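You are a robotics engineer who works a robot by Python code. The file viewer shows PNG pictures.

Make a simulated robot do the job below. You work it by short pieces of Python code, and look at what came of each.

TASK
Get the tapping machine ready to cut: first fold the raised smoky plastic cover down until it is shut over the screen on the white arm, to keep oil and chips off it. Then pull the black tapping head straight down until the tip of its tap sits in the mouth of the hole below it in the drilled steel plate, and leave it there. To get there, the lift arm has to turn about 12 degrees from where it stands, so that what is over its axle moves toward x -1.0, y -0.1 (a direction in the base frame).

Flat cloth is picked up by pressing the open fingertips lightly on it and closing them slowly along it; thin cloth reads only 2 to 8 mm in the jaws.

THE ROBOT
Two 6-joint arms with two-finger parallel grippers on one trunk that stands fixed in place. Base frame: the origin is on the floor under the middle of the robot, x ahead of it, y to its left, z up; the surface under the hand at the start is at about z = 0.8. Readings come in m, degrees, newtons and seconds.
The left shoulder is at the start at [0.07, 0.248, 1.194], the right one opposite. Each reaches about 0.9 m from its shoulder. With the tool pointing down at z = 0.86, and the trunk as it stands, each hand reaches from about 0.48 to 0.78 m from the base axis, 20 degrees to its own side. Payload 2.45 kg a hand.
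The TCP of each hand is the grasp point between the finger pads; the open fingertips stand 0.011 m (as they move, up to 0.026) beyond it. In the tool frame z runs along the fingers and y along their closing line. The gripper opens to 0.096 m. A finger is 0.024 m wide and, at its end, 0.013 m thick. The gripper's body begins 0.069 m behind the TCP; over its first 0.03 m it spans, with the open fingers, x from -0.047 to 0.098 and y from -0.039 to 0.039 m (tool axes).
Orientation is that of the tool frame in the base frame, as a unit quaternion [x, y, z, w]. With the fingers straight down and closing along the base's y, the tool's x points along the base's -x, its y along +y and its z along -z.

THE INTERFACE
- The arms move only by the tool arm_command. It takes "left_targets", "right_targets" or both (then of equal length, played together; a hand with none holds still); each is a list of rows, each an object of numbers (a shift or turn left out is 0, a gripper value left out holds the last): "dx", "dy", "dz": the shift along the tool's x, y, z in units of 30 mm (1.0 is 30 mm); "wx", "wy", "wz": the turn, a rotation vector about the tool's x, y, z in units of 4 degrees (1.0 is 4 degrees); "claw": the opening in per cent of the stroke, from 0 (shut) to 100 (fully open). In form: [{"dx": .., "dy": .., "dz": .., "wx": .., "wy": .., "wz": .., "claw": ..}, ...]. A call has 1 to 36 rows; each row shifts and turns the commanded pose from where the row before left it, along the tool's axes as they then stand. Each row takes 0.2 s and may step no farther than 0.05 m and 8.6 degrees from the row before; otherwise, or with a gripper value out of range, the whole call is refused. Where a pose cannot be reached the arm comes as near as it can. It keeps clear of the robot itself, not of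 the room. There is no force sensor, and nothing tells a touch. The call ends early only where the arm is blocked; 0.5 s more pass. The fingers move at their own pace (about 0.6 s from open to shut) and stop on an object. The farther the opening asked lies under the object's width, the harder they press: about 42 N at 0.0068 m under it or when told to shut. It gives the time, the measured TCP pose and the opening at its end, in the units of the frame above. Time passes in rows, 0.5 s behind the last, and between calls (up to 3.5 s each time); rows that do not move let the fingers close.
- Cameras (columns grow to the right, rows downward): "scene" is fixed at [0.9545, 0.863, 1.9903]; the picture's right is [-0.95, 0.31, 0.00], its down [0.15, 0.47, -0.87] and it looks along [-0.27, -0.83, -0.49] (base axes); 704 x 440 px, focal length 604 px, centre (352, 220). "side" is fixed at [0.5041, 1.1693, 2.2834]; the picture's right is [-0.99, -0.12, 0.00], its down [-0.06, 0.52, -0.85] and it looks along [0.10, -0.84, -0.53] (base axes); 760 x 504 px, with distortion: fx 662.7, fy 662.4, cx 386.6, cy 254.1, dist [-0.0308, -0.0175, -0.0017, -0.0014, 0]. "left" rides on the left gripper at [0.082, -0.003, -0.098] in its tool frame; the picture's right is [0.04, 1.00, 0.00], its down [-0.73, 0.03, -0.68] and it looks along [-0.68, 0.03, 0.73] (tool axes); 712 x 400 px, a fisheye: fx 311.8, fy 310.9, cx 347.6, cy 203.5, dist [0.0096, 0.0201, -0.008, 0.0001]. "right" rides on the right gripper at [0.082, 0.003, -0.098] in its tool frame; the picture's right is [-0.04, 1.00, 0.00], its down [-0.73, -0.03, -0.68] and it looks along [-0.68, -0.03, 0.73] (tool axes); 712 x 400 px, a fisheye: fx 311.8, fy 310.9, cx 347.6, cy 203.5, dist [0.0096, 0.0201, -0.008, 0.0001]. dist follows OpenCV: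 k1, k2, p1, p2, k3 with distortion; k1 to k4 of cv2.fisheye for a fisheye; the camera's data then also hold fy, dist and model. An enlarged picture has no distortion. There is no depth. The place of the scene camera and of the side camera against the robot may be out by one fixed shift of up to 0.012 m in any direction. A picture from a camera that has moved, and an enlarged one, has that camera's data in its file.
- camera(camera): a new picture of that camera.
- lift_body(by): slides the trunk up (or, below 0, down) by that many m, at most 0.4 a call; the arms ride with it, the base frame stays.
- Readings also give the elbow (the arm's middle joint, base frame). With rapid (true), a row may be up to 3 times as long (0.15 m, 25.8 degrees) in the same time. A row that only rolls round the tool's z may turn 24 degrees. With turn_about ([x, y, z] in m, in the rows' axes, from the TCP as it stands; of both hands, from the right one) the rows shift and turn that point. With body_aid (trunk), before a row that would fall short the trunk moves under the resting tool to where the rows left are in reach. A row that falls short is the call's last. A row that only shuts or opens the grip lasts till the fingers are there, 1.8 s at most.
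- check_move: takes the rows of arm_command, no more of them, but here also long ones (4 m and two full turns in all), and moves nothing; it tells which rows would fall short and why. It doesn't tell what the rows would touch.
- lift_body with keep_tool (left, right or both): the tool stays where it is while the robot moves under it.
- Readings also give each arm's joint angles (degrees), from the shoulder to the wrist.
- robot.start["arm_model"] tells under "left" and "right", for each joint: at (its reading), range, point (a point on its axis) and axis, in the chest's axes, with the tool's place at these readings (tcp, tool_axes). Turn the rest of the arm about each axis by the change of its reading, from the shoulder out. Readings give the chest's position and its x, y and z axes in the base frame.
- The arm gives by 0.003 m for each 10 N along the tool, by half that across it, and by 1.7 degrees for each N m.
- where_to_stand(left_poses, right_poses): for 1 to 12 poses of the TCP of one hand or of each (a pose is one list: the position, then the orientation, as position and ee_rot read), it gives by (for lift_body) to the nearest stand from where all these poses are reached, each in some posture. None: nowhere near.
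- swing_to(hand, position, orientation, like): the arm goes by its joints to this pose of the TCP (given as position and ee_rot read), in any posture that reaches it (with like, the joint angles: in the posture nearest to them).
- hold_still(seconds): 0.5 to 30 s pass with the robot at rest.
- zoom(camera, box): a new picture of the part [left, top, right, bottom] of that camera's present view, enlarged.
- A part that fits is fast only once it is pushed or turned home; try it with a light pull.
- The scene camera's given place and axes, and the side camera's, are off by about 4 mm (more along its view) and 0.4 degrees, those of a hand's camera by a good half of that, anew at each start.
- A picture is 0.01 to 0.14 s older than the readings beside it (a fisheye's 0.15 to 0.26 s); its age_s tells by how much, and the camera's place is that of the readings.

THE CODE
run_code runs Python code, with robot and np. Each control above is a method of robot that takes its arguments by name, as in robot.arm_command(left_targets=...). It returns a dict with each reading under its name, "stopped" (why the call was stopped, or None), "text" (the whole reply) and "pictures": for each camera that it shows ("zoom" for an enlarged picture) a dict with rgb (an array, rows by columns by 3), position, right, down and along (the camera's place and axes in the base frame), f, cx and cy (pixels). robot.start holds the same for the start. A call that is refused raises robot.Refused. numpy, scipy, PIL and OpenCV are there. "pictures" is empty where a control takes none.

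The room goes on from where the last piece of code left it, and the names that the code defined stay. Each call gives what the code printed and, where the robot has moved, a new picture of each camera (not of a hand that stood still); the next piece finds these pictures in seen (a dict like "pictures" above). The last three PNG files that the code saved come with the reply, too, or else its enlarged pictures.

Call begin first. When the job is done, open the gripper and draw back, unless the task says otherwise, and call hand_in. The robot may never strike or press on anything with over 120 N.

Request:
begin()

```text
The code runs in /workdir/runs/start0.
t: 0.0
left_position: [0.5643, 0.2478, 1.4451]
left_ee_rot: [0.0, 1.0, 0.001, 0.0]
left_opening: 0.0959
left_joint angles: [150.4, 0.0, 0.0, 37.8, 0.0, -112.4, 0.0]
left_elbow: [0.2835, 0.246, 1.5065]
right_position: [0.5633, -0.2488, 1.323]
right_ee_rot: [0.0, 1.0, 0.0, -0.001]
right_opening: 0.096
right_joint angles: [157.0, 0.0, 0.0, 71.9, 0.0, -84.9, 0.0]
right_elbow: [0.2478, -0.2499, 1.5296]
trunk travel left (down, up): [-0.679, 0.161]
chest position: [0.004, -0.0003, 1.1942]
chest axes: [[1.0, 0.0, -0.0037], [0.0, 1.0, 0.0], [0.0037, 0.0, 1.0]]
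at 0 s; pictures: scene, right, left, side
```

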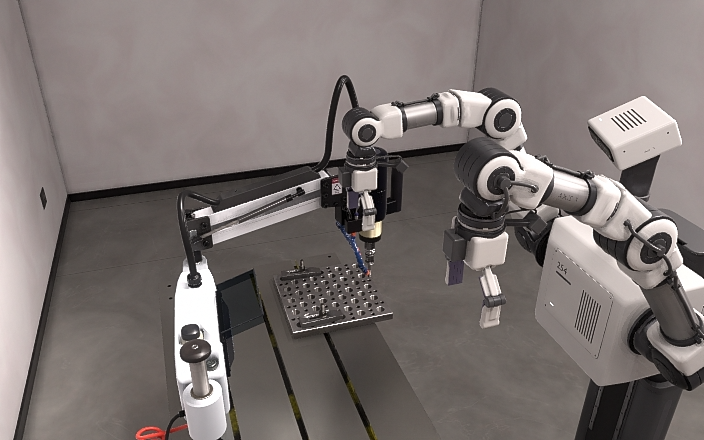

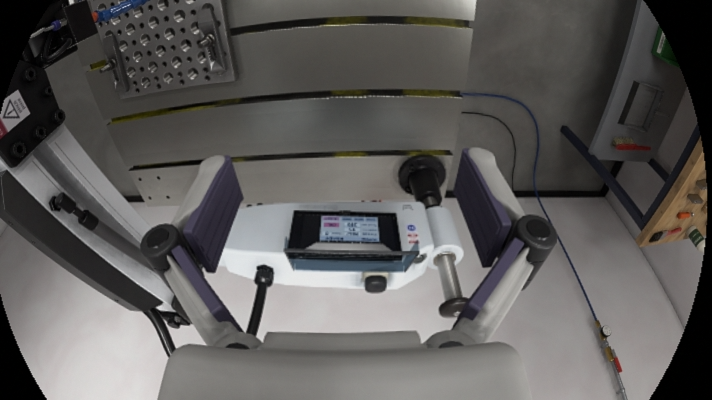

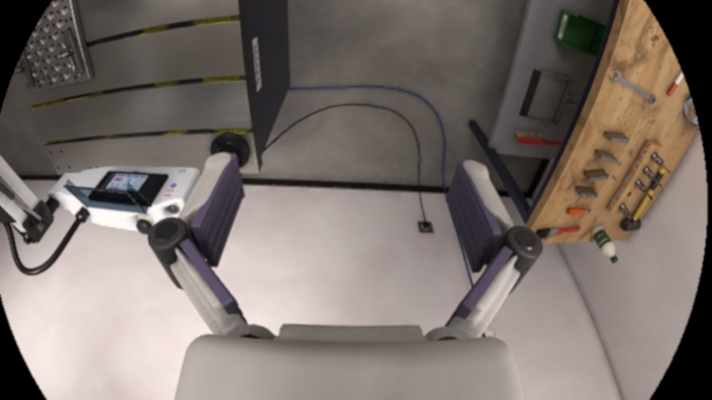

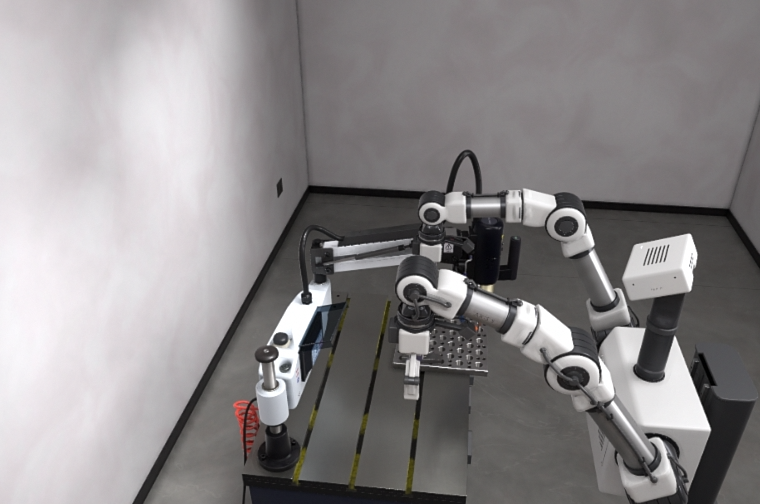

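```python
from PIL import Image
print(robot.start.keys())
print(robot.start['arm_model'])
for k,v in robot.start['pictures'].items():
    print(k,{a:b for a,b in v.items() if a!='rgb'})
Z={}
Z['s1']=robot.zoom(camera='scene',box=[150,230,310,380])['pictures']['zoom']
Z['s2']=robot.zoom(camera='scene',box=[260,130,440,340])['pictures']['zoom']
Z['d1']=robot.zoom(camera='side',box=[240,270,380,420])['pictures']['zoom']
```

```text
dict_keys(['stopped', 'text', 't', 'left_position', 'left_ee_rot', 'left_opening', 'left_joint angles', 'left_elbow', 'right_position', 'right_ee_rot', 'right_opening', 'right_joint angles', 'right_elbow', 'trunk travel left (down, up)', 'chest position', 'chest axes', 'pictures', 'arm_model'])
{'left': {'at': [150.36, 0.0, 0.0, 37.78, 0.0, -112.43, 0.0], 'range': [[-66.0, 170.0], [-23.0, 147.0], [0.0, 0.0], [2.0, 144.0], [-164.0, 164.0], [-115.0, 115.0], [-172.0, 172.0]], 'point': [[0.0655, 0.1759, 0.0005], [0.0655, 0.2482, 0.0005], [0.1209, 0.2482, 0.0987], [0.2772, 0.2483, 0.3126], [0.357, 0.2483, 0.3797], [0.5521, 0.2483, 0.4617], [0.5524, 0.2483, 0.4067]], 'axis': [[0.0, -1.0, 0.0], [-0.871, 0.0, 0.4913], [0.0, 0.0, 0.0], [0.0, 1.0, -0.0001], [-0.9219, -0.0001, -0.3874], [0.0001, -1.0, 0.0], [-0.0064, 0.0, 1.0]], 'slides': [False, False, False, False, False, False, False], 'tcp': [0.5534, 0.2483, 0.2551], 'tool_axes': [[-1.0, 0.0, -0.0064], [0.0, 1.0, 0.0], [0.0064, 0.0, -1.0]]}, 'right': {'at': [156.98, 0.0, 0.0, 71.91, 0.0, -84.92, 0.0], 'range': [[-66.0, 170.0], [-23.0, 147.0], [0.0, 0.0], [2.0, 144.0], [-164.0, 164.0], [-115.0, 115.0], [-172.0, 172.0]], 'point': [[0.0655, -0.1759, 0.0005], [0.0655, -0.2482, 0.0005], [0.1092, -0.2482, 0.1044], [0.2398, -0.2482, 0.3349], [0.3416, -0.2483, 0.3576], [0.5525, -0.2483, 0.3402], [0.5528, -0.2483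, 0.2852]], 'axis': [[0.0, -1.0, 0.0], [0.9218, 0.0, -0.3877], [0.0, 0.0, 0.0], [0.0, 1.0, 0.0001], [0.9966, 0.0, -0.0822], [0.0, -1.0, 0.0], [0.0064, 0.0, -1.0]], 'slides': [False, False, False, False, False, False, False], 'tcp': [0.5538, -0.2483, 0.1336], 'tool_axes': [[-1.0, 0.0, -0.0064], [0.0, 1.0, 0.0], [0.0064, 0.0, -1.0]]}}
scene {'position': array([0.9545, 0.863 , 1.9903]), 'right': array([-0.9504,  0.3111,  0.    ]), 'down': array([ 0.1527,  0.4665, -0.8713]), 'along': array([-0.2711, -0.828 , -0.4908]), 'f': 604.4, 'cx': 352.0, 'cy': 220.0, 'age_s': 0.029}
right {'position': array([ 0.4824, -0.2455,  1.4211]), 'right': array([0.0396, 0.9992, 0.0019]), 'down': array([ 0.7339, -0.0303,  0.6786]), 'along': array([ 0.6782, -0.0255, -0.7345]), 'f': 311.8, 'cx': 347.6, 'cy': 203.5, 'fy': 310.9, 'dist': array([ 0.0096,  0.0201, -0.008 ,  0.0001]), 'model': 'fisheye', 'age_s': 0.237}
left {'position': array([0.4819, 0.2441, 1.5425]), 'right': array([-0.0415,  0.9991,  0.0013]), 'down': array([0.7353, 0.0296, 0.6771]), 'along': array([ 0.6764,  0.0291, -0.7359]), 'f': 311.8, 'cx': 347.6, 'cy': 203.5, 'fy': 310.9, 'dist': array([ 0.0096,  0.0201, -0.008 ,  0.0001]), 'model': 'fisheye', 'age_s': 0.178}
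side {'position': array([0.5041, 1.1693, 2.2834]), 'right': array([-0.993, -0.118,  0.   ]), 'down': array([-0.0622,  0.5236, -0.8497]), 'along': array([ 0.1002, -0.8437, -0.5273]), 'f': 662.7, 'cx': 386.6, 'cy': 254.1, 'fy': 662.4, 'dist': array([-0.0308, -0.0175, -0.0017, -0.0014,  0.    ]), 'model': 'radial', 'age_s': 0.042}
at 0 s; pictures: 002_zoom.png, 003_zoom.png, 004_zoom.png
```

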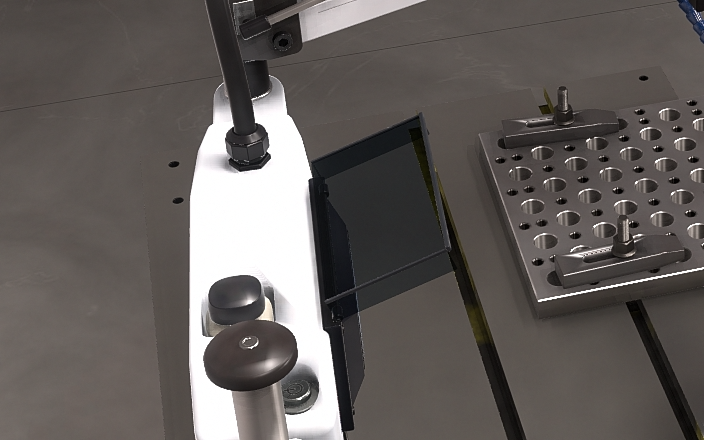

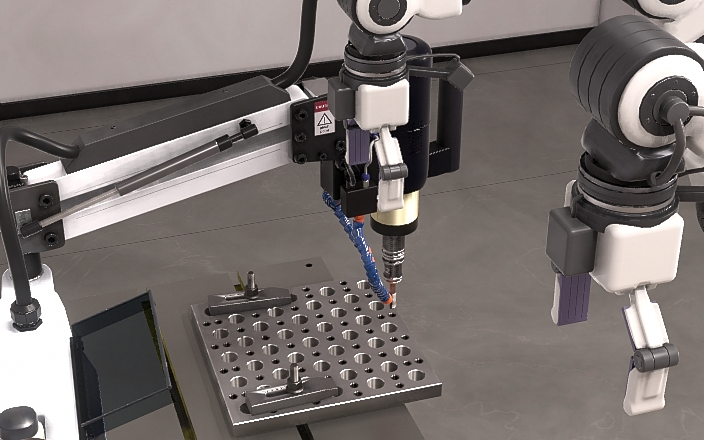

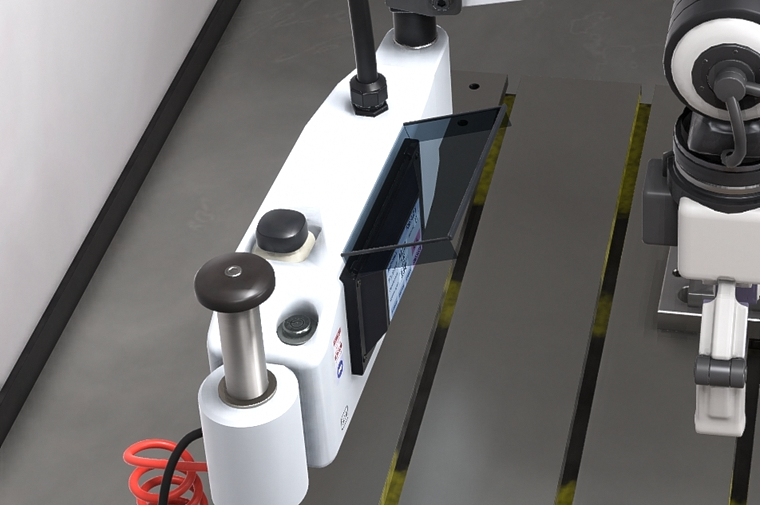

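```python
import cv2
from scipy.spatial.transform import Rotation as R
from PIL import Image, ImageDraw
def ray(c,u,v):
    f=c['f'];fy=c.get('fy',f)
    x=(u-c['cx'])/f;y=(v-c['cy'])/fy
    m=c.get('model')
    if m=='fisheye':
        td=np.hypot(x,y);k=c['dist'];t=td
        for _ in range(20):
            t=td/(1+k[0]*t**2+k[1]*t**4+k[2]*t**6+k[3]*t**8)
        s=np.sin(t)/max(td,1e-9)
        d=np.array([x*s,y*s,np.cos(t)])
    elif m=='radial':
        K=np.array([[f,0,c['cx']],[0,fy,c['cy']],[0,0,1]])
        p=cv2.undistortPoints(np.array([[[u,v]]],float),K,np.array(c['dist']))[0,0]
        d=np.array([p[0],p[1],1])
    else: d=np.array([x,y,1.])
    w=d[0]*np.array(c['right'])+d[1]*np.array(c['down'])+d[2]*np.array(c['along'])
    return np.array(c['position']),w/np.linalg.norm(w)
def proj(c,P):
    q=np.array(P)-c['position']
    x,y,z=q@c['right'],q@c['down'],q@c['along']
    f=c['f'];fy=c.get('fy',f);m=c.get('model')
    if m=='fisheye':
        r=np.hypot(x,y);t=np.arctan2(r,z);k=c['dist']
        td=t*(1+k[0]*t**2+k[1]*t**4+k[2]*t**6+k[3]*t**8)
        return np.array([c['cx']+f*td*x/r,c['cy']+fy*td*y/r])
    x/=z;y/=z
    if m=='radial':
        k1,k2,p1,p2,k3=c['dist'];r2=x*x+y*y
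        s=1+k1*r2+k2*r2**2+k3*r2**3
        x,y=x*s+2*p1*x*y+p2*(r2+2*x*x),y*s+p1*(r2+2*y*y)+2*p2*x*y
    return np.array([c['cx']+f*x,c['cy']+fy*y])
def tri(*obs):
    A=np.zeros((3,3));b=np.zeros(3);rs=[]
    for c,u,v in obs:
        o,d=ray(c,u,v);M=np.eye(3)-np.outer(d,d);A+=M;b+=M@o;rs.append((o,M))
    P=np.linalg.solve(A,b)
    return P.round(4),[round(float(np.linalg.norm(M@(P-o))),4) for o,M in rs]
def hitz(c,u,v,z):
    o,d=ray(c,u,v);return o+d*(z-o[2])/d[2]
def zoom(cam,box):
    return robot.zoom(camera=cam,box=[int(b) for b in box])['pictures']['zoom']
def save(c,name):
    Image.fromarray(c['rgb']).save(name)
Z['r1']=zoom('right',[270,190,440,290])
Z['d2']=zoom('side',[390,190,550,390])
Z['r2']=zoom('right',[20,0,250,130])
for k,v in Z.items(): print(k,{a:b for a,b in v.items() if a!='rgb'})
```

```text
s1 {'position': array([0.9545, 0.863 , 1.9903]), 'right': array([-0.9504,  0.3111,  0.    ]), 'down': array([ 0.1527,  0.4665, -0.8713]), 'along': array([-0.2711, -0.828 , -0.4908]), 'f': 1773.0, 'cx': 709.9, 'cy': -29.3, 'age_s': 0.029}
s2 {'position': array([0.9545, 0.863 , 1.9903]), 'right': array([-0.9504,  0.3111,  0.    ]), 'down': array([ 0.1527,  0.4665, -0.8713]), 'along': array([-0.2711, -0.828 , -0.4908]), 'f': 1266.5, 'cx': 356.2, 'cy': 188.6, 'age_s': 0.029}
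d1 {'position': array([0.5041, 1.1693, 2.2834]), 'right': array([-0.993, -0.118,  0.   ]), 'down': array([-0.0622,  0.5236, -0.8497]), 'along': array([ 0.1002, -0.8437, -0.5273]), 'f': 2216.6, 'cx': 636.9, 'cy': -53.3, 'age_s': 0.042}
r1 {'position': array([ 0.4824, -0.2455,  1.4211]), 'right': array([0.0396, 0.9992, 0.0019]), 'down': array([ 0.7339, -0.0303,  0.6786]), 'along': array([ 0.6782, -0.0255, -0.7345]), 'f': 1241.2, 'cx': 323.2, 'cy': 201.2, 'age_s': 0.237}
d2 {'position': array([0.5041, 1.1693, 2.2834]), 'right': array([-0.993, -0.118,  0.   ]), 'down': array([-0.0622,  0.5236, -0.8497]), 'along': array([ 0.1002, -0.8437, -0.5273]), 'f': 1664.1, 'cx': 169.3, 'cy': 161.2, 'age_s': 0.042}
r2 {'position': array([ 0.4824, -0.2455,  1.4211]), 'right': array([0.0396, 0.9992, 0.0019]), 'down': array([ 0.7339, -0.0303,  0.6786]), 'along': array([ 0.6782, -0.0255, -0.7345]), 'f': 375.6, 'cx': 805.3, 'cy': 805.3, 'age_s': 0.237}
at 0 s; pictures: 005_zoom.png, 006_zoom.png, 007_zoom.png
```

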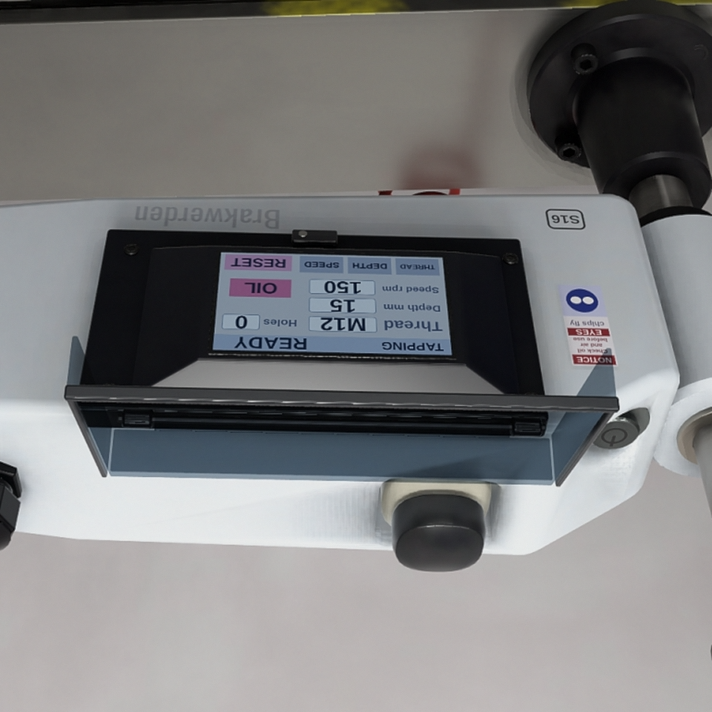

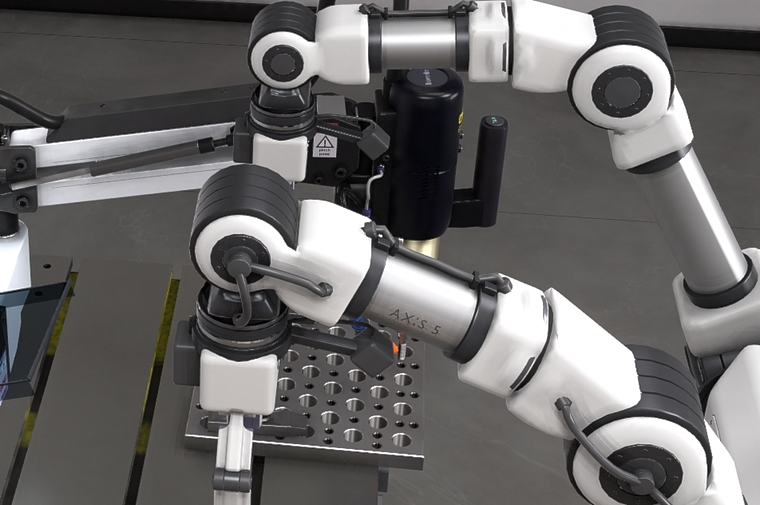

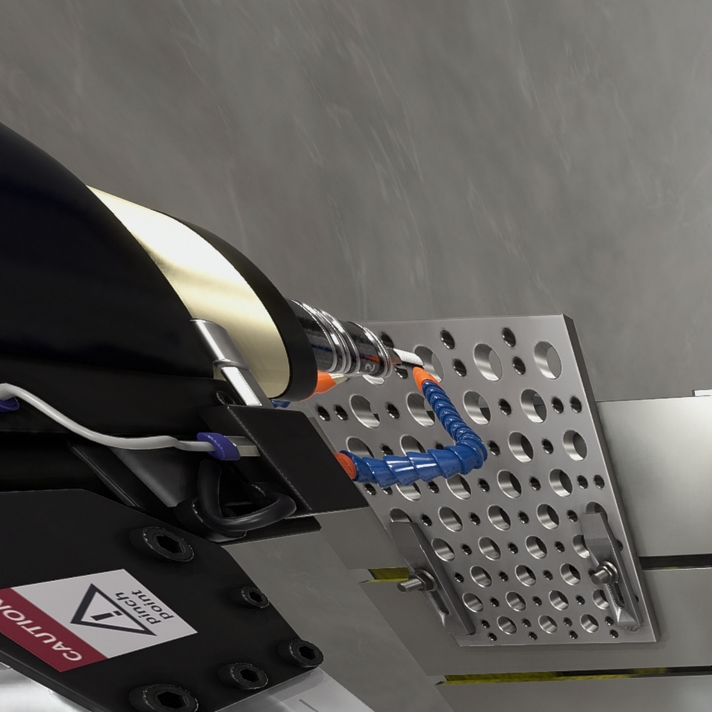

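```python
s1,d1,r1,s2,d2,r2=[Z[k] for k in ['s1','d1','r1','s2','d2','r2']]
print('tip far',tri((s1,421,114),(d1,503,106),(r1,66,392)))
print('tip near',tri((s1,449,249),(d1,451,238),(r1,617,403)))
print('back far',tri((s1,312,164),(d1,404,124),(r1,105,475)))
print('back near',tri((s1,327,301),(d1,343,256),(r1,556,484)))
print('bezel bottom near',tri((s1,353,429),(d1,364,374),(r1,520,238)))
print('bezel top far',tri((s1,323,178),(d1,418,140),(r1,80,404)))
print('tap tip',tri((s2,393,308),(d2,402,358),(r2,421,362)))
print('plate corner near-right',tri((s2,442,383),(d2,424,457),(r2,565,315)))
print('plate corner near-left',tri((s2,232,423),(d2,185,435),(r2,652,642)))
print('handle top',tri((s2,452,75),(d2,493,122)))
print('handle bot',tri((s2,450,170),(d2,485,224)))
Z['d3']=zoom('side',[450,200,540,300])
Z['s3']=zoom('scene',[330,130,420,240])
Z['s4']=zoom('scene',[320,230,400,310])
```

```text
tip far (array([ 0.8003, -0.3449,  1.1724]), [0.0107, 0.0036, 0.0071])
tip near (array([ 0.811 , -0.1659,  1.173 ]), [0.0098, 0.004, 0.0059])
back far (array([ 0.8905, -0.3506,  1.1405]), [0.0098, 0.0036, 0.0064])
back near (array([ 0.9018, -0.173 ,  1.1413]), [0.0103, 0.005, 0.0054])
bezel bottom near (array([ 0.8935, -0.1738,  1.0137]), [0.0112, 0.004, 0.0072])
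bezel top far (array([ 0.8819, -0.3637,  1.114 ]), [0.0113, 0.0033, 0.0082])
tap tip (array([ 0.4083, -0.5938,  0.902 ]), [0.0131, 0.0069, 0.0065])
plate corner near-right (array([ 0.376 , -0.4723,  0.8435]), [0.013, 0.0087, 0.0046])
plate corner near-left (array([ 0.6833, -0.491 ,  0.8321]), [0.0135, 0.0073, 0.0064])
handle top (array([ 0.3184, -0.6376,  1.2498]), [0.0082, 0.0082])
handle bot (array([ 0.3117, -0.6473,  1.092 ]), [0.0079, 0.0079])
at 0 s; pictures: 008_zoom.png, 009_zoom.png, 010_zoom.png
```

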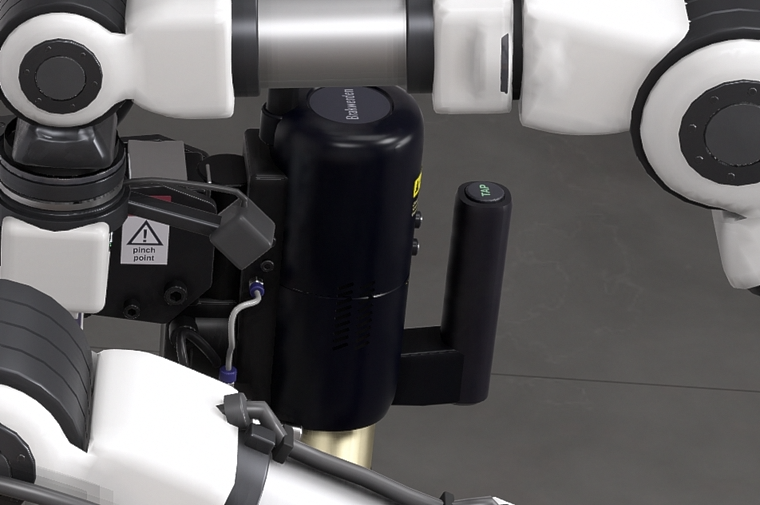

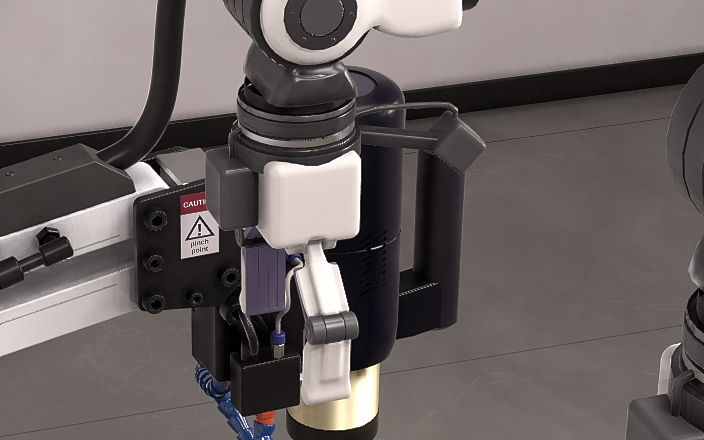

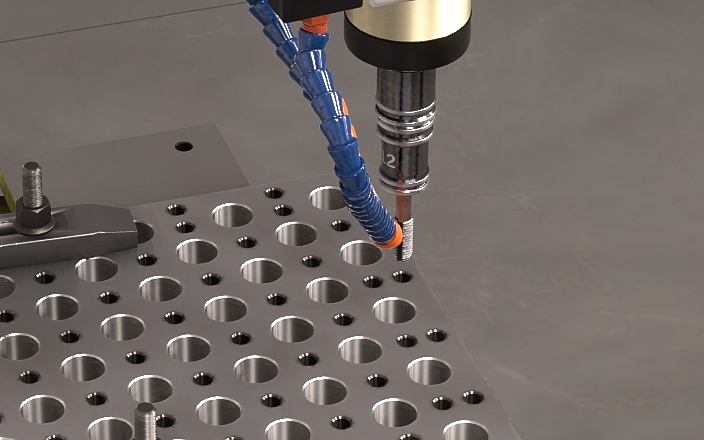

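```python
state=dict(robot.start)
def upd(r):
    for k,v in r.items():
        if k not in('pictures','text','stopped'): state[k]=v
    return r
def pose(h):
    return np.array(state[h+'_position'],float),R.from_quat(state[h+'_ee_rot'])
def rows_between(p0,R0,p1,R1,step=0.02,astep=5,claw=None,n=None):
    rv=(R0.inv()*R1).as_rotvec()
    if n is None: n=max(1,int(np.ceil(max(np.linalg.norm(p1-p0)/step,np.degrees(np.linalg.norm(rv))/astep)-1e-6)))
    out=[];Rc=R0
    for i in range(n):
        d=Rc.inv().apply((p1-p0)/n)/0.03;w=np.degrees(rv/n)/4
        row=dict(dx=float(d[0]),dy=float(d[1]),dz=float(d[2]),wx=float(w[0]),wy=float(w[1]),wz=float(w[2]))
        if claw is not None: row['claw']=claw
        out.append(row);Rc=Rc*R.from_rotvec(rv/n)
    return out
def path_rows(h,wps,start=None,**kw):
    p,Rr=start if start else pose(h);rows=[]
    for p1,R1 in wps:
        p1=np.array(p1,float);R1=Rr if R1 is None else R1
        rows+=rows_between(p,Rr,p1,R1,**kw);p,Rr=p1,R1
    return rows
def show(h,r=None):
    p,Rr=pose(h)
    print(h,'t',state['t'],'p',p,'z',Rr.apply([0,0,1]).round(3),'x',Rr.apply([1,0,0]).round(3),'open',state[h+'_opening'],'J',state[h+'_joint angles'],'elb',state[h+'_elbow'],'stopped',r['stopped'] if r else None)
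def go(h,wps,**kw):
    rows=path_rows(h,wps,**kw)
    for i in range(0,len(rows),36):
        r=upd(robot.arm_command(**{h+'_targets':rows[i:i+36]}))
        if r['stopped']: print(r['text']);break
    show(h,r);return r
def chk(h,wps,**kw):
    kw.setdefault('step',0.05);kw.setdefault('astep',8)
    rows=path_rows(h,wps,**kw)
    r=robot.check_move(**{h+'_targets':rows});print(len(rows),r['text']);return r
Rdown=R.from_quat([0,1,0,0])
def Rpy(pitch,yaw=0,roll=0):
    # pitch: tool tilted from down toward +x; yaw about base z; roll about tool z
    return R.from_euler('z',yaw,degrees=True)*R.from_euler('y',-pitch,degrees=True)*Rdown*R.from_euler('z',roll,degrees=True)
print(Rpy(45).apply([0,0,1]),Rpy(45).apply([1,0,0]))
chk('right',[([0.70,-0.26,1.26],Rpy(35))])
chk('right',[([0.70,-0.26,1.26],Rpy(35)),([0.82,-0.26,1.19],Rpy(40)),([0.77,-0.26,1.10],Rpy(55)),([0.80,-0.26,1.05],Rpy(65)),([0.87,-0.26,1.03],Rpy(70))])
```

```text
[ 0.70710678  0.         -0.70710678] [-0.70710678  0.         -0.70710678]
5 every row is in reach
15 every row is in reach
at 0 s; pictures: scene, side
```

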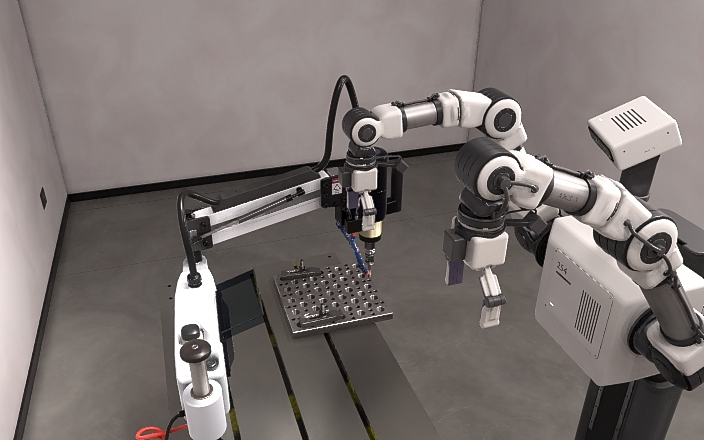

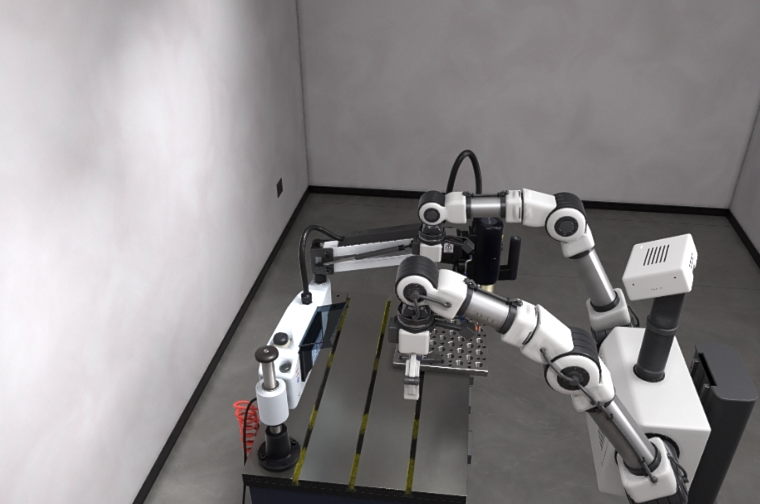

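```python
r=go('right',[([0.70,-0.26,1.20],Rpy(35))])
print(r['pictures'].keys())
robot.hold_still(seconds=0.5)
V1=robot.camera(camera='right')['pictures']['right']
Z['r3']=zoom('right',[200,130,500,330])
```

```text
right t 3.2 p [ 0.6998 -0.2597  1.2005] z [ 0.574 -0.004 -0.819] x [-0.819 -0.001 -0.574] open 0.096 J [149.0, 1.6, 0.0, 88.8, -1.6, -24.8, -0.2] elb [0.2898, -0.2596, 1.5] stopped None
dict_keys([])
at 4 s; pictures: scene, right, side, 017_zoom.png
```

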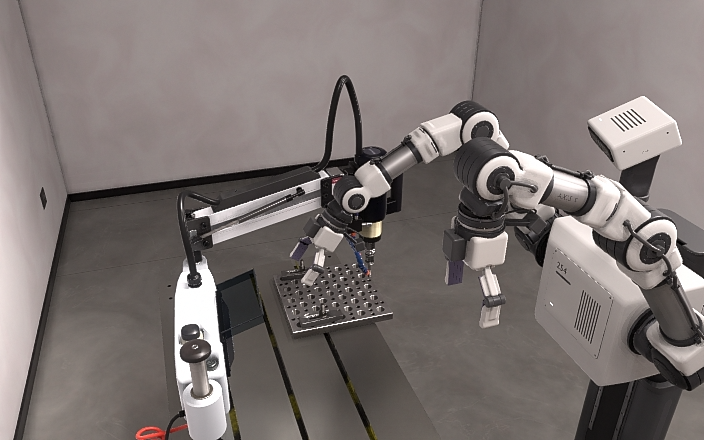

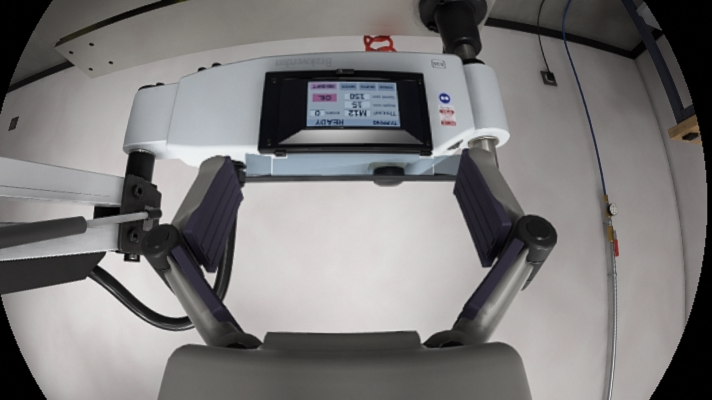

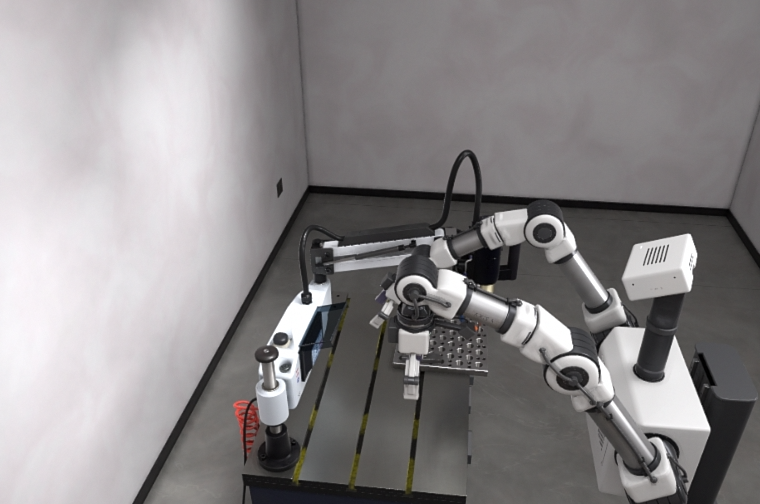

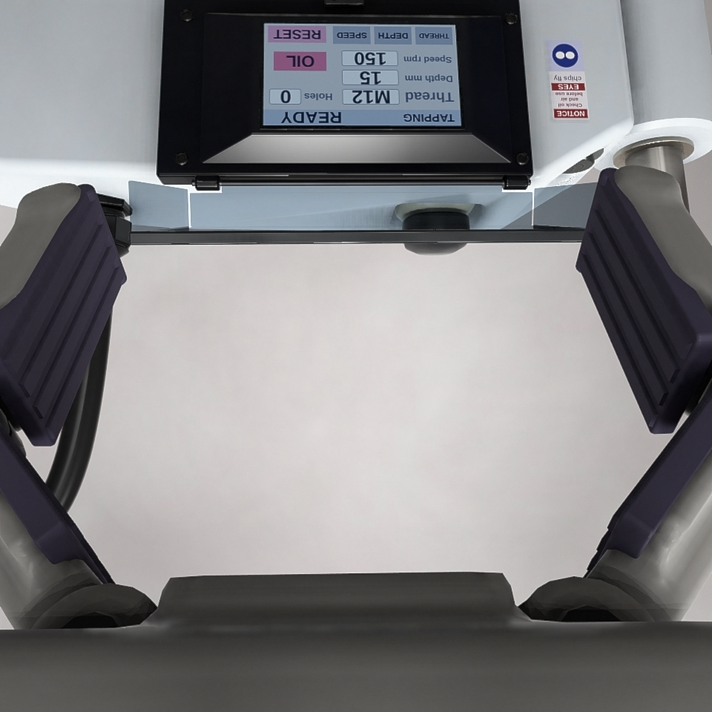

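```python
r3=Z['r3']
print('hinge far',tri((r1,136,419),(r3,207,184)))
print('hinge near',tri((r1,528,427),(r3,516,183)))
print('screw bot far',tri((r1,131,250),(r3,186,16)))
print('screen corner READY',tri((r1,213,349),(r3,262,125)))
print('screen corner TAPPING',tri((r1,452,354),(r3,462,126)))
print('screen corner RESET',tri((r1,221,252),(r3,264,24)))
print('screen corner THREAD',tri((r1,443,258),(r3,455,26)))
print('back far',tri((r1,105,475),(r3,189,228)))
print('back near',tri((r1,556,484),(r3,533,226)))
print('skirt tip far',tri((r1,74,338),(r3,129,182)))
print('skirt tip near',tri((r1,613,349),(r3,598,180)))
# tip edge: intersect rays from r1 corners with plane of the edge in r3
o3,da=ray(r3,140,237);_,db=ray(r3,580,235);n=np.cross(da,db)
for u,v in[(66,392),(617,403)]:
    o,d=ray(r1,u,v);print('tip',o+d*((o3-o)@n)/(d@n))
Z['s5']=zoom('scene',[330,130,420,240])
```

```text
hinge far (array([ 0.8905, -0.338 ,  1.1074]), [0.0, 0.0])
hinge near (array([ 0.9006, -0.1766,  1.1087]), [0.0005, 0.0005])
screw bot far (array([ 0.8905, -0.3516,  1.0086]), [0.0004, 0.0004])
screen corner READY (array([ 0.878 , -0.307 ,  1.0816]), [0.0003, 0.0003])
screen corner TAPPING (array([ 0.8821, -0.2063,  1.0842]), [0.0007, 0.0007])
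screen corner RESET (array([ 0.8795, -0.3069,  1.0229]), [0.0, 0.0])
screen corner THREAD (array([ 0.8855, -0.2059,  1.0247]), [0.0005, 0.0005])
back far (array([ 0.8998, -0.3495,  1.128 ]), [0.0001, 0.0001])
back near (array([ 0.9112, -0.1669,  1.1295]), [0.0006, 0.0006])
skirt tip far (array([ 0.7994, -0.3429,  1.1423]), [0.0006, 0.0006])
skirt tip near (array([ 0.8212, -0.1597,  1.1376]), [0.0036, 0.0036])
tip [ 0.80420704 -0.3430154   1.16187469]
tip [ 0.81580688 -0.16034379  1.16338021]
at 4 s; pictures: 019_zoom.png
```

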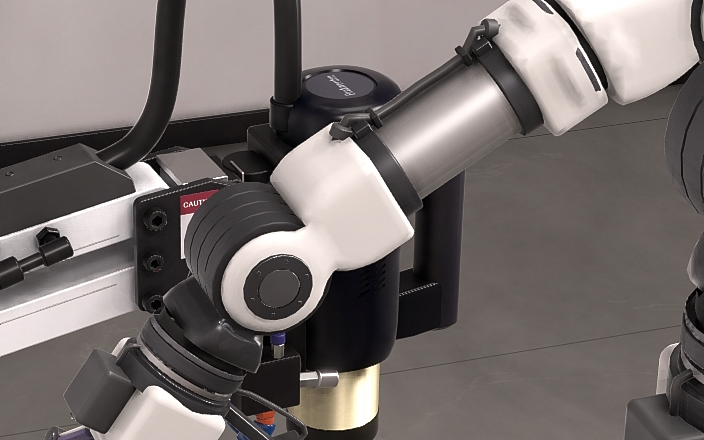

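```python
REF={}
REF['tap_s']=zoom('scene',[340,245,400,305])
REF['tap_d']=zoom('side',[450,305,510,365])
REF['elb_s']=zoom('scene',[170,190,270,290])
H=np.array([0.8955,-0.257,1.108]);OFF=0.0235;TIP=0.026
def cover_tcp(th,pitch,along=0.078,gap=0.0,y=-0.252):
    t=np.radians(th);a=np.array([-np.sin(t),0,-np.cos(t)]);n=np.array([-np.cos(t),0,np.sin(t)])
    Rr=Rpy(pitch);cs=[Rr.apply([s*0.010,0,TIP]) for s in(-1,1)]
    c=min(cs,key=lambda c:c@n);mid=Rr.apply([0,0,TIP])
    p=H+a*(along-mid@a)+n*(OFF+gap-c@n);p[1]=y
    return p,Rr
for th in(109,90,60,30,0):print(th,cover_tcp(th,40)[0].round(4))
wps=[([0.72,-0.252,1.24],Rpy(40)),cover_tcp(109.4,40,gap=0.02)]
chk('right',wps+[cover_tcp(th,40) for th in range(110,-1,-10)])
upd(robot.arm_command(right_targets=[dict(claw=0)]))
go('right',wps)
Z['a']=zoom('scene',[190,230,330,350])
```

```text
109 [ 0.8155 -0.252   1.1836]
90 [ 0.8008 -0.252   1.1578]
60 [ 0.7986 -0.252   1.1108]
30 [ 0.8165 -0.252   1.0738]
0 [ 0.8476 -0.252   1.0499]
16 every row is in reach
right t 7.5 p [ 0.822  -0.252   1.2036] z [ 0.639  0.002 -0.769] x [-0.769  0.001 -0.639] open 0.0002 J [130.6, 0.6, 0.0, 55.5, 0.3, -35.1, -0.8] elb [0.3726, -0.2505, 1.4134] stopped None
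at 7 s; pictures: scene, right, side, 021_zoom.png, 022_zoom.png, 026_zoom.png
```

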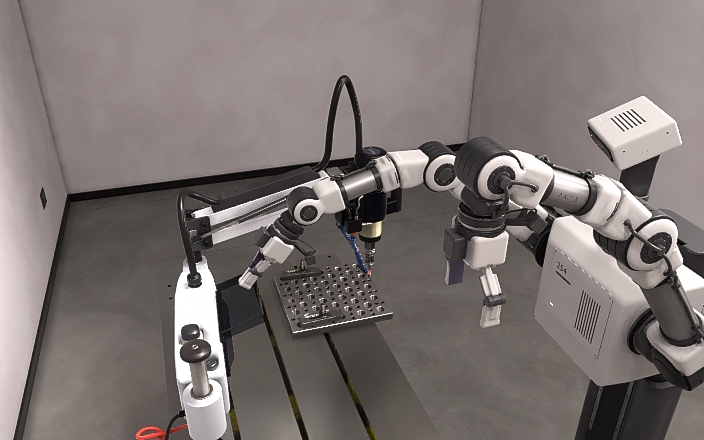

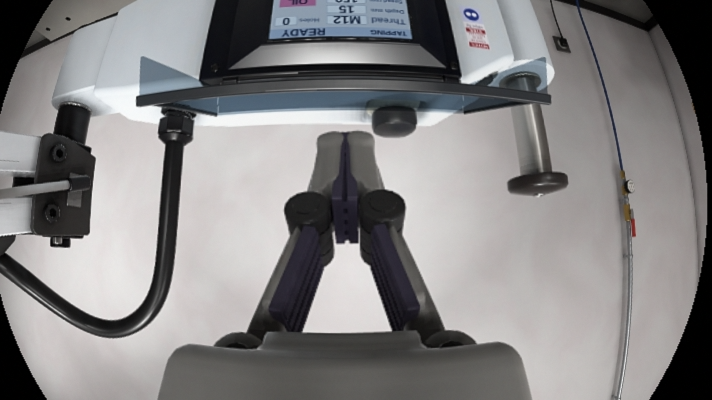

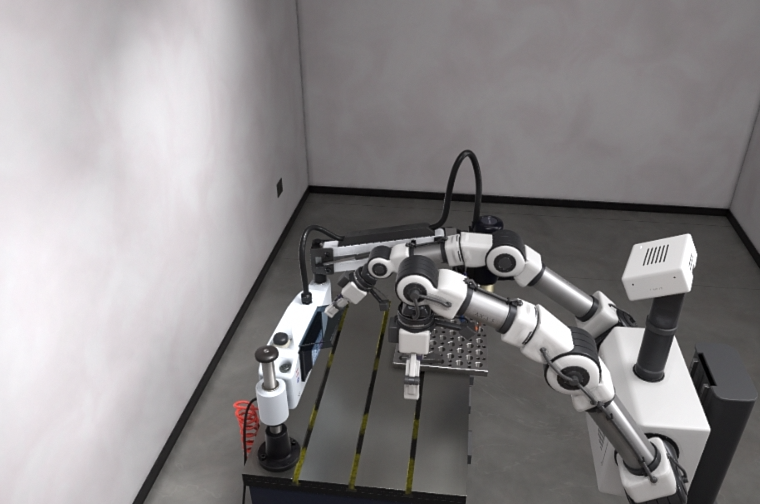

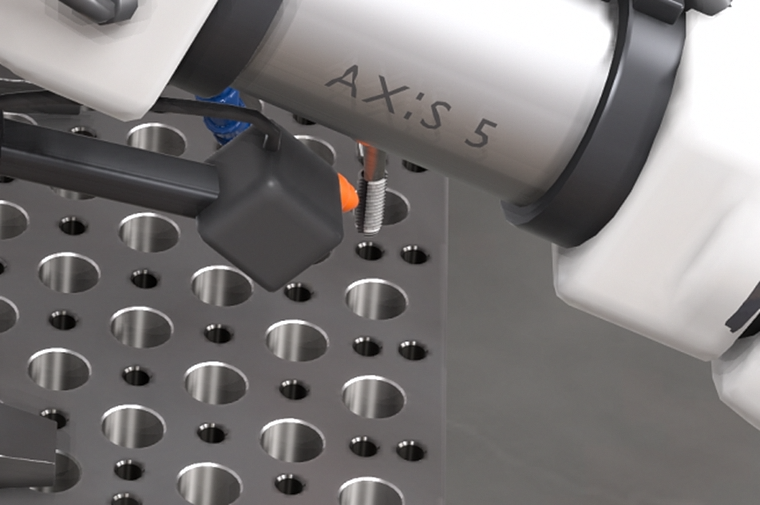

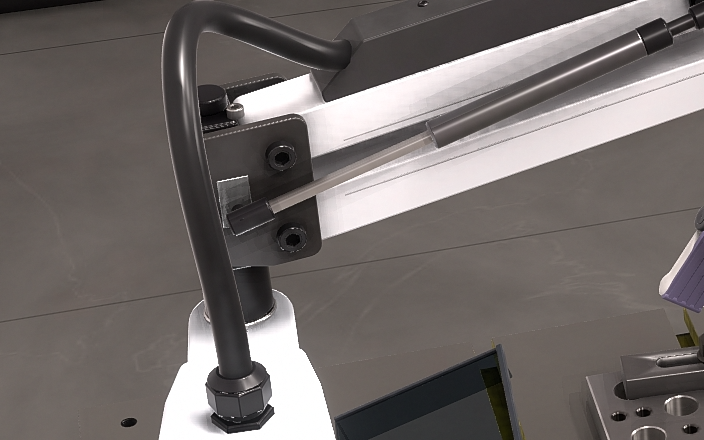

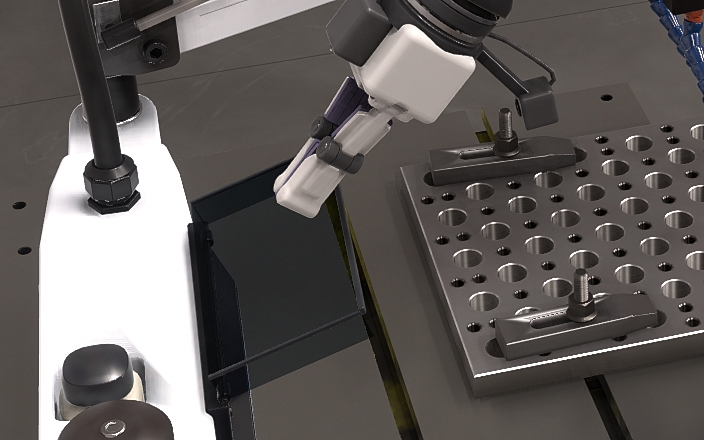

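```python
c=seen['right'];p,Rr=pose('right')
o,d=ray(c,345,132);o=Rr.inv().apply(o-p);d=Rr.inv().apply(d)
for x in(0.008,0.010,0.012):print('tip at x',x,o+d*(x-o[0])/d[0])
print('tip far',tri((r1,66,392),(c,137,101)),'tip near',tri((r1,617,403),(c,551,98)))
go('right',[cover_tcp(th,40) for th in range(110,59,-5)],step=0.008)
Z['a']=zoom('scene',[190,230,330,350])
```

```text
tip at x 0.008 [ 0.008      -0.00085468  0.03239487]
tip at x 0.01 [ 0.01       -0.00074698  0.0288685 ]
tip at x 0.012 [ 0.012      -0.00063928  0.02534213]
tip far (array([ 0.7978, -0.3414,  1.1661]), [0.0008, 0.0008]) tip near (array([ 0.8048, -0.1624,  1.1699]), [0.0017, 0.0017])
right t 11.2 p [ 0.7987 -0.252   1.111 ] z [ 0.646 -0.001 -0.763] x [-0.763 -0.003 -0.646] open 0.0002 J [129.7, 0.3, 0.0, 71.5, 0.1, -17.7, -0.6] elb [0.3803, -0.25, 1.4087] stopped None
at 11 s; pictures: scene, right, side, 029_zoom.png
```

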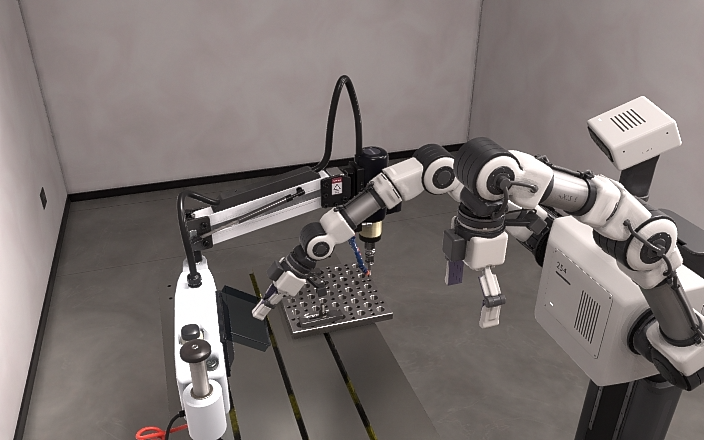

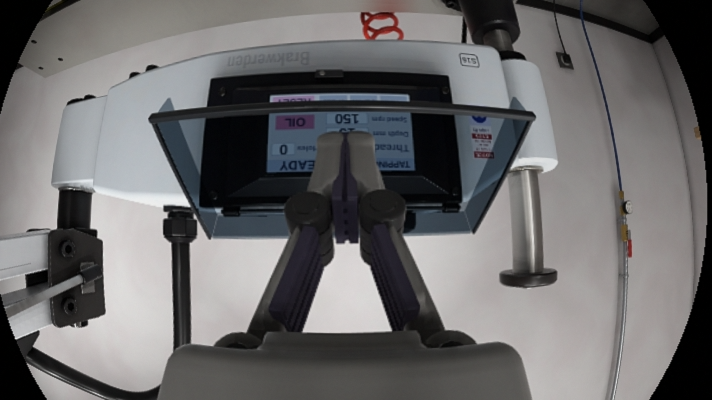

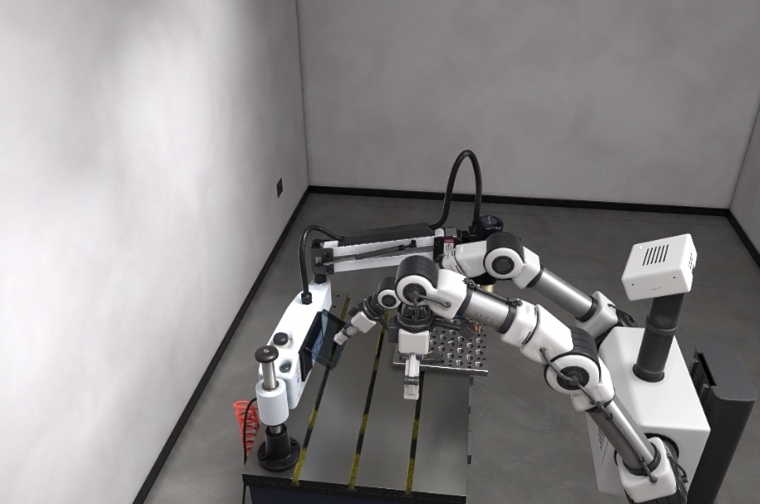

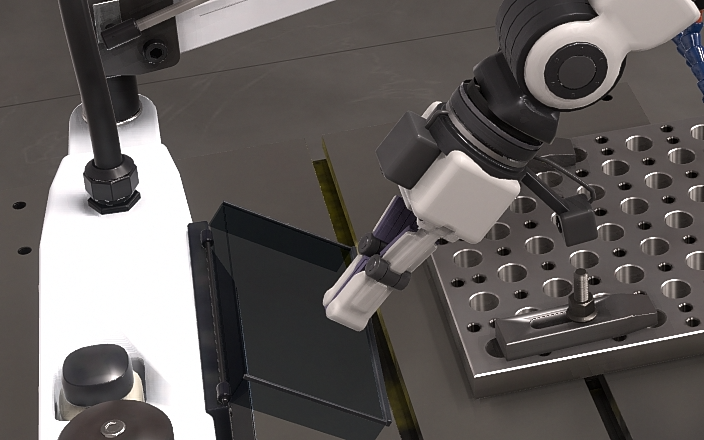

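```python
go('right',[cover_tcp(th,40) for th in list(range(55,9,-5))+[8]],step=0.008)
Z['a']=zoom('scene',[190,270,290,370])
Z['b']=zoom('side',[280,290,370,390])
```

```text
right t 14.0 p [ 0.8392 -0.2502  1.054 ] z [ 0.646 -0.001 -0.763] x [-0.763 -0.003 -0.646] open 0.0002 J [118.4, 0.3, 0.0, 58.6, 0.3, -19.3, -0.7] elb [0.4125, -0.2506, 1.3456] stopped None
at 14 s; pictures: scene, right, side, 032_zoom.png, 033_zoom.png
```

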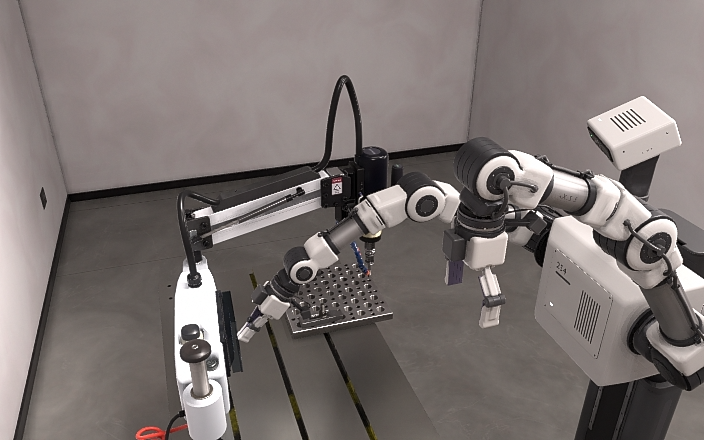

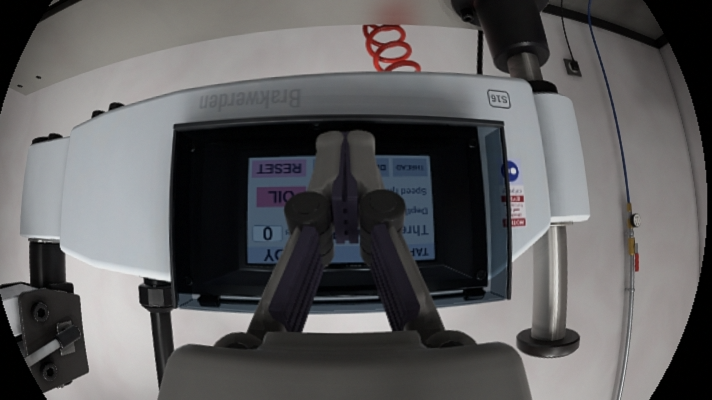

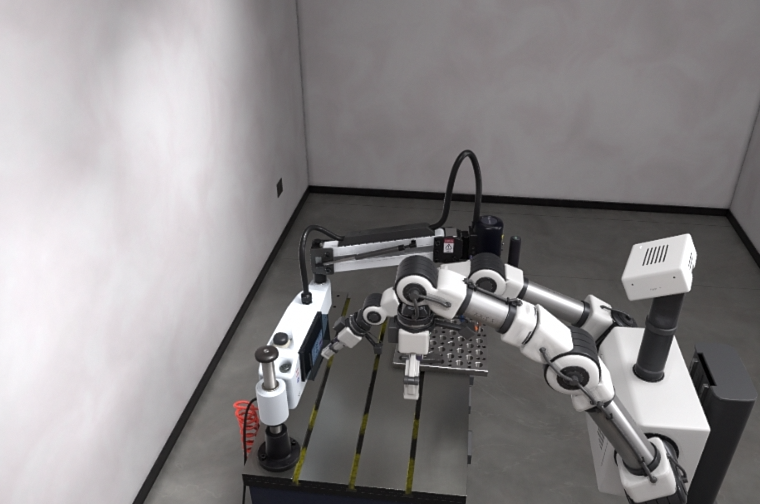

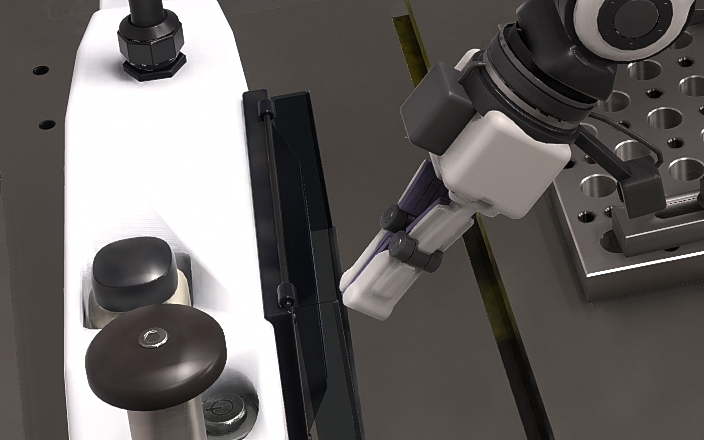

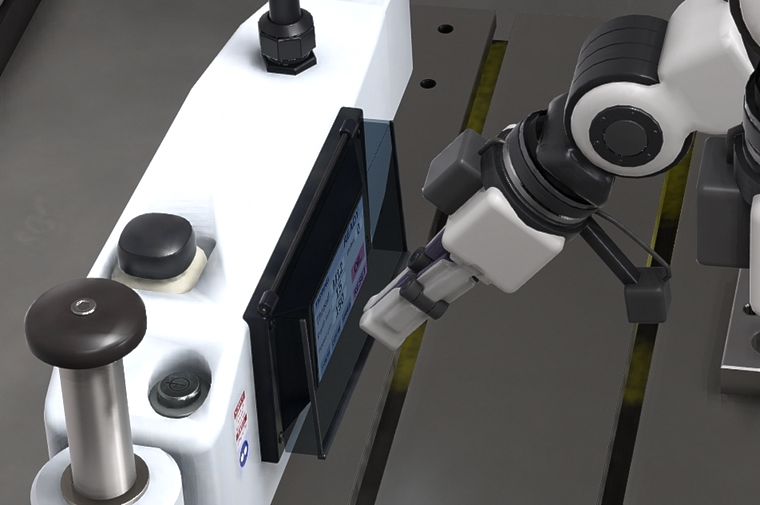

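```python
Z['c']=zoom('side',[290,345,335,390])
Z['e']=zoom('right',[430,100,550,320])
Z['f']=zoom('right',[150,100,270,320])
hd=np.array([0.0625,0.998,0]);nx=np.array([0.998,-0.0625,0])
def cov_pt(th,along,side,off=OFF):
    t=np.radians(th);a=-np.sin(t)*nx+np.array([0,0,-np.cos(t)]);n=-np.cos(t)*nx+np.array([0,0,np.sin(t)])
    return H+a*along+n*off+hd*side
for th in(0,4,8):
    print(th,[proj(Z['c'],cov_pt(th,al,0.0915)).round(1) for al in(0,0.1)],[proj(seen['right'],cov_pt(th,al,s)).round(1) for al in(0,0.103) for s in(-0.0915,0.0915)])
```

```text
0 [array([321.6, 134.3]), array([347. , 442.8])] [array([178.6, 299.2]), array([507.8, 290.1]), array([185. , 119.1]), array([493.7, 115. ])]
4 [array([320.9, 129.1]), array([373.4, 440.6])] [array([178.8, 302.1]), array([507.7, 292.9]), array([179.2, 117.6]), array([499.6, 113.4])]
8 [array([319.8, 123.8]), array([399.2, 436.9])] [array([179.1, 304.9]), array([507.5, 295.7]), array([173.1, 116.9]), array([506. , 112.6])]
at 14 s; pictures: 035_zoom.png, 036_zoom.png, 037_zoom.png
```

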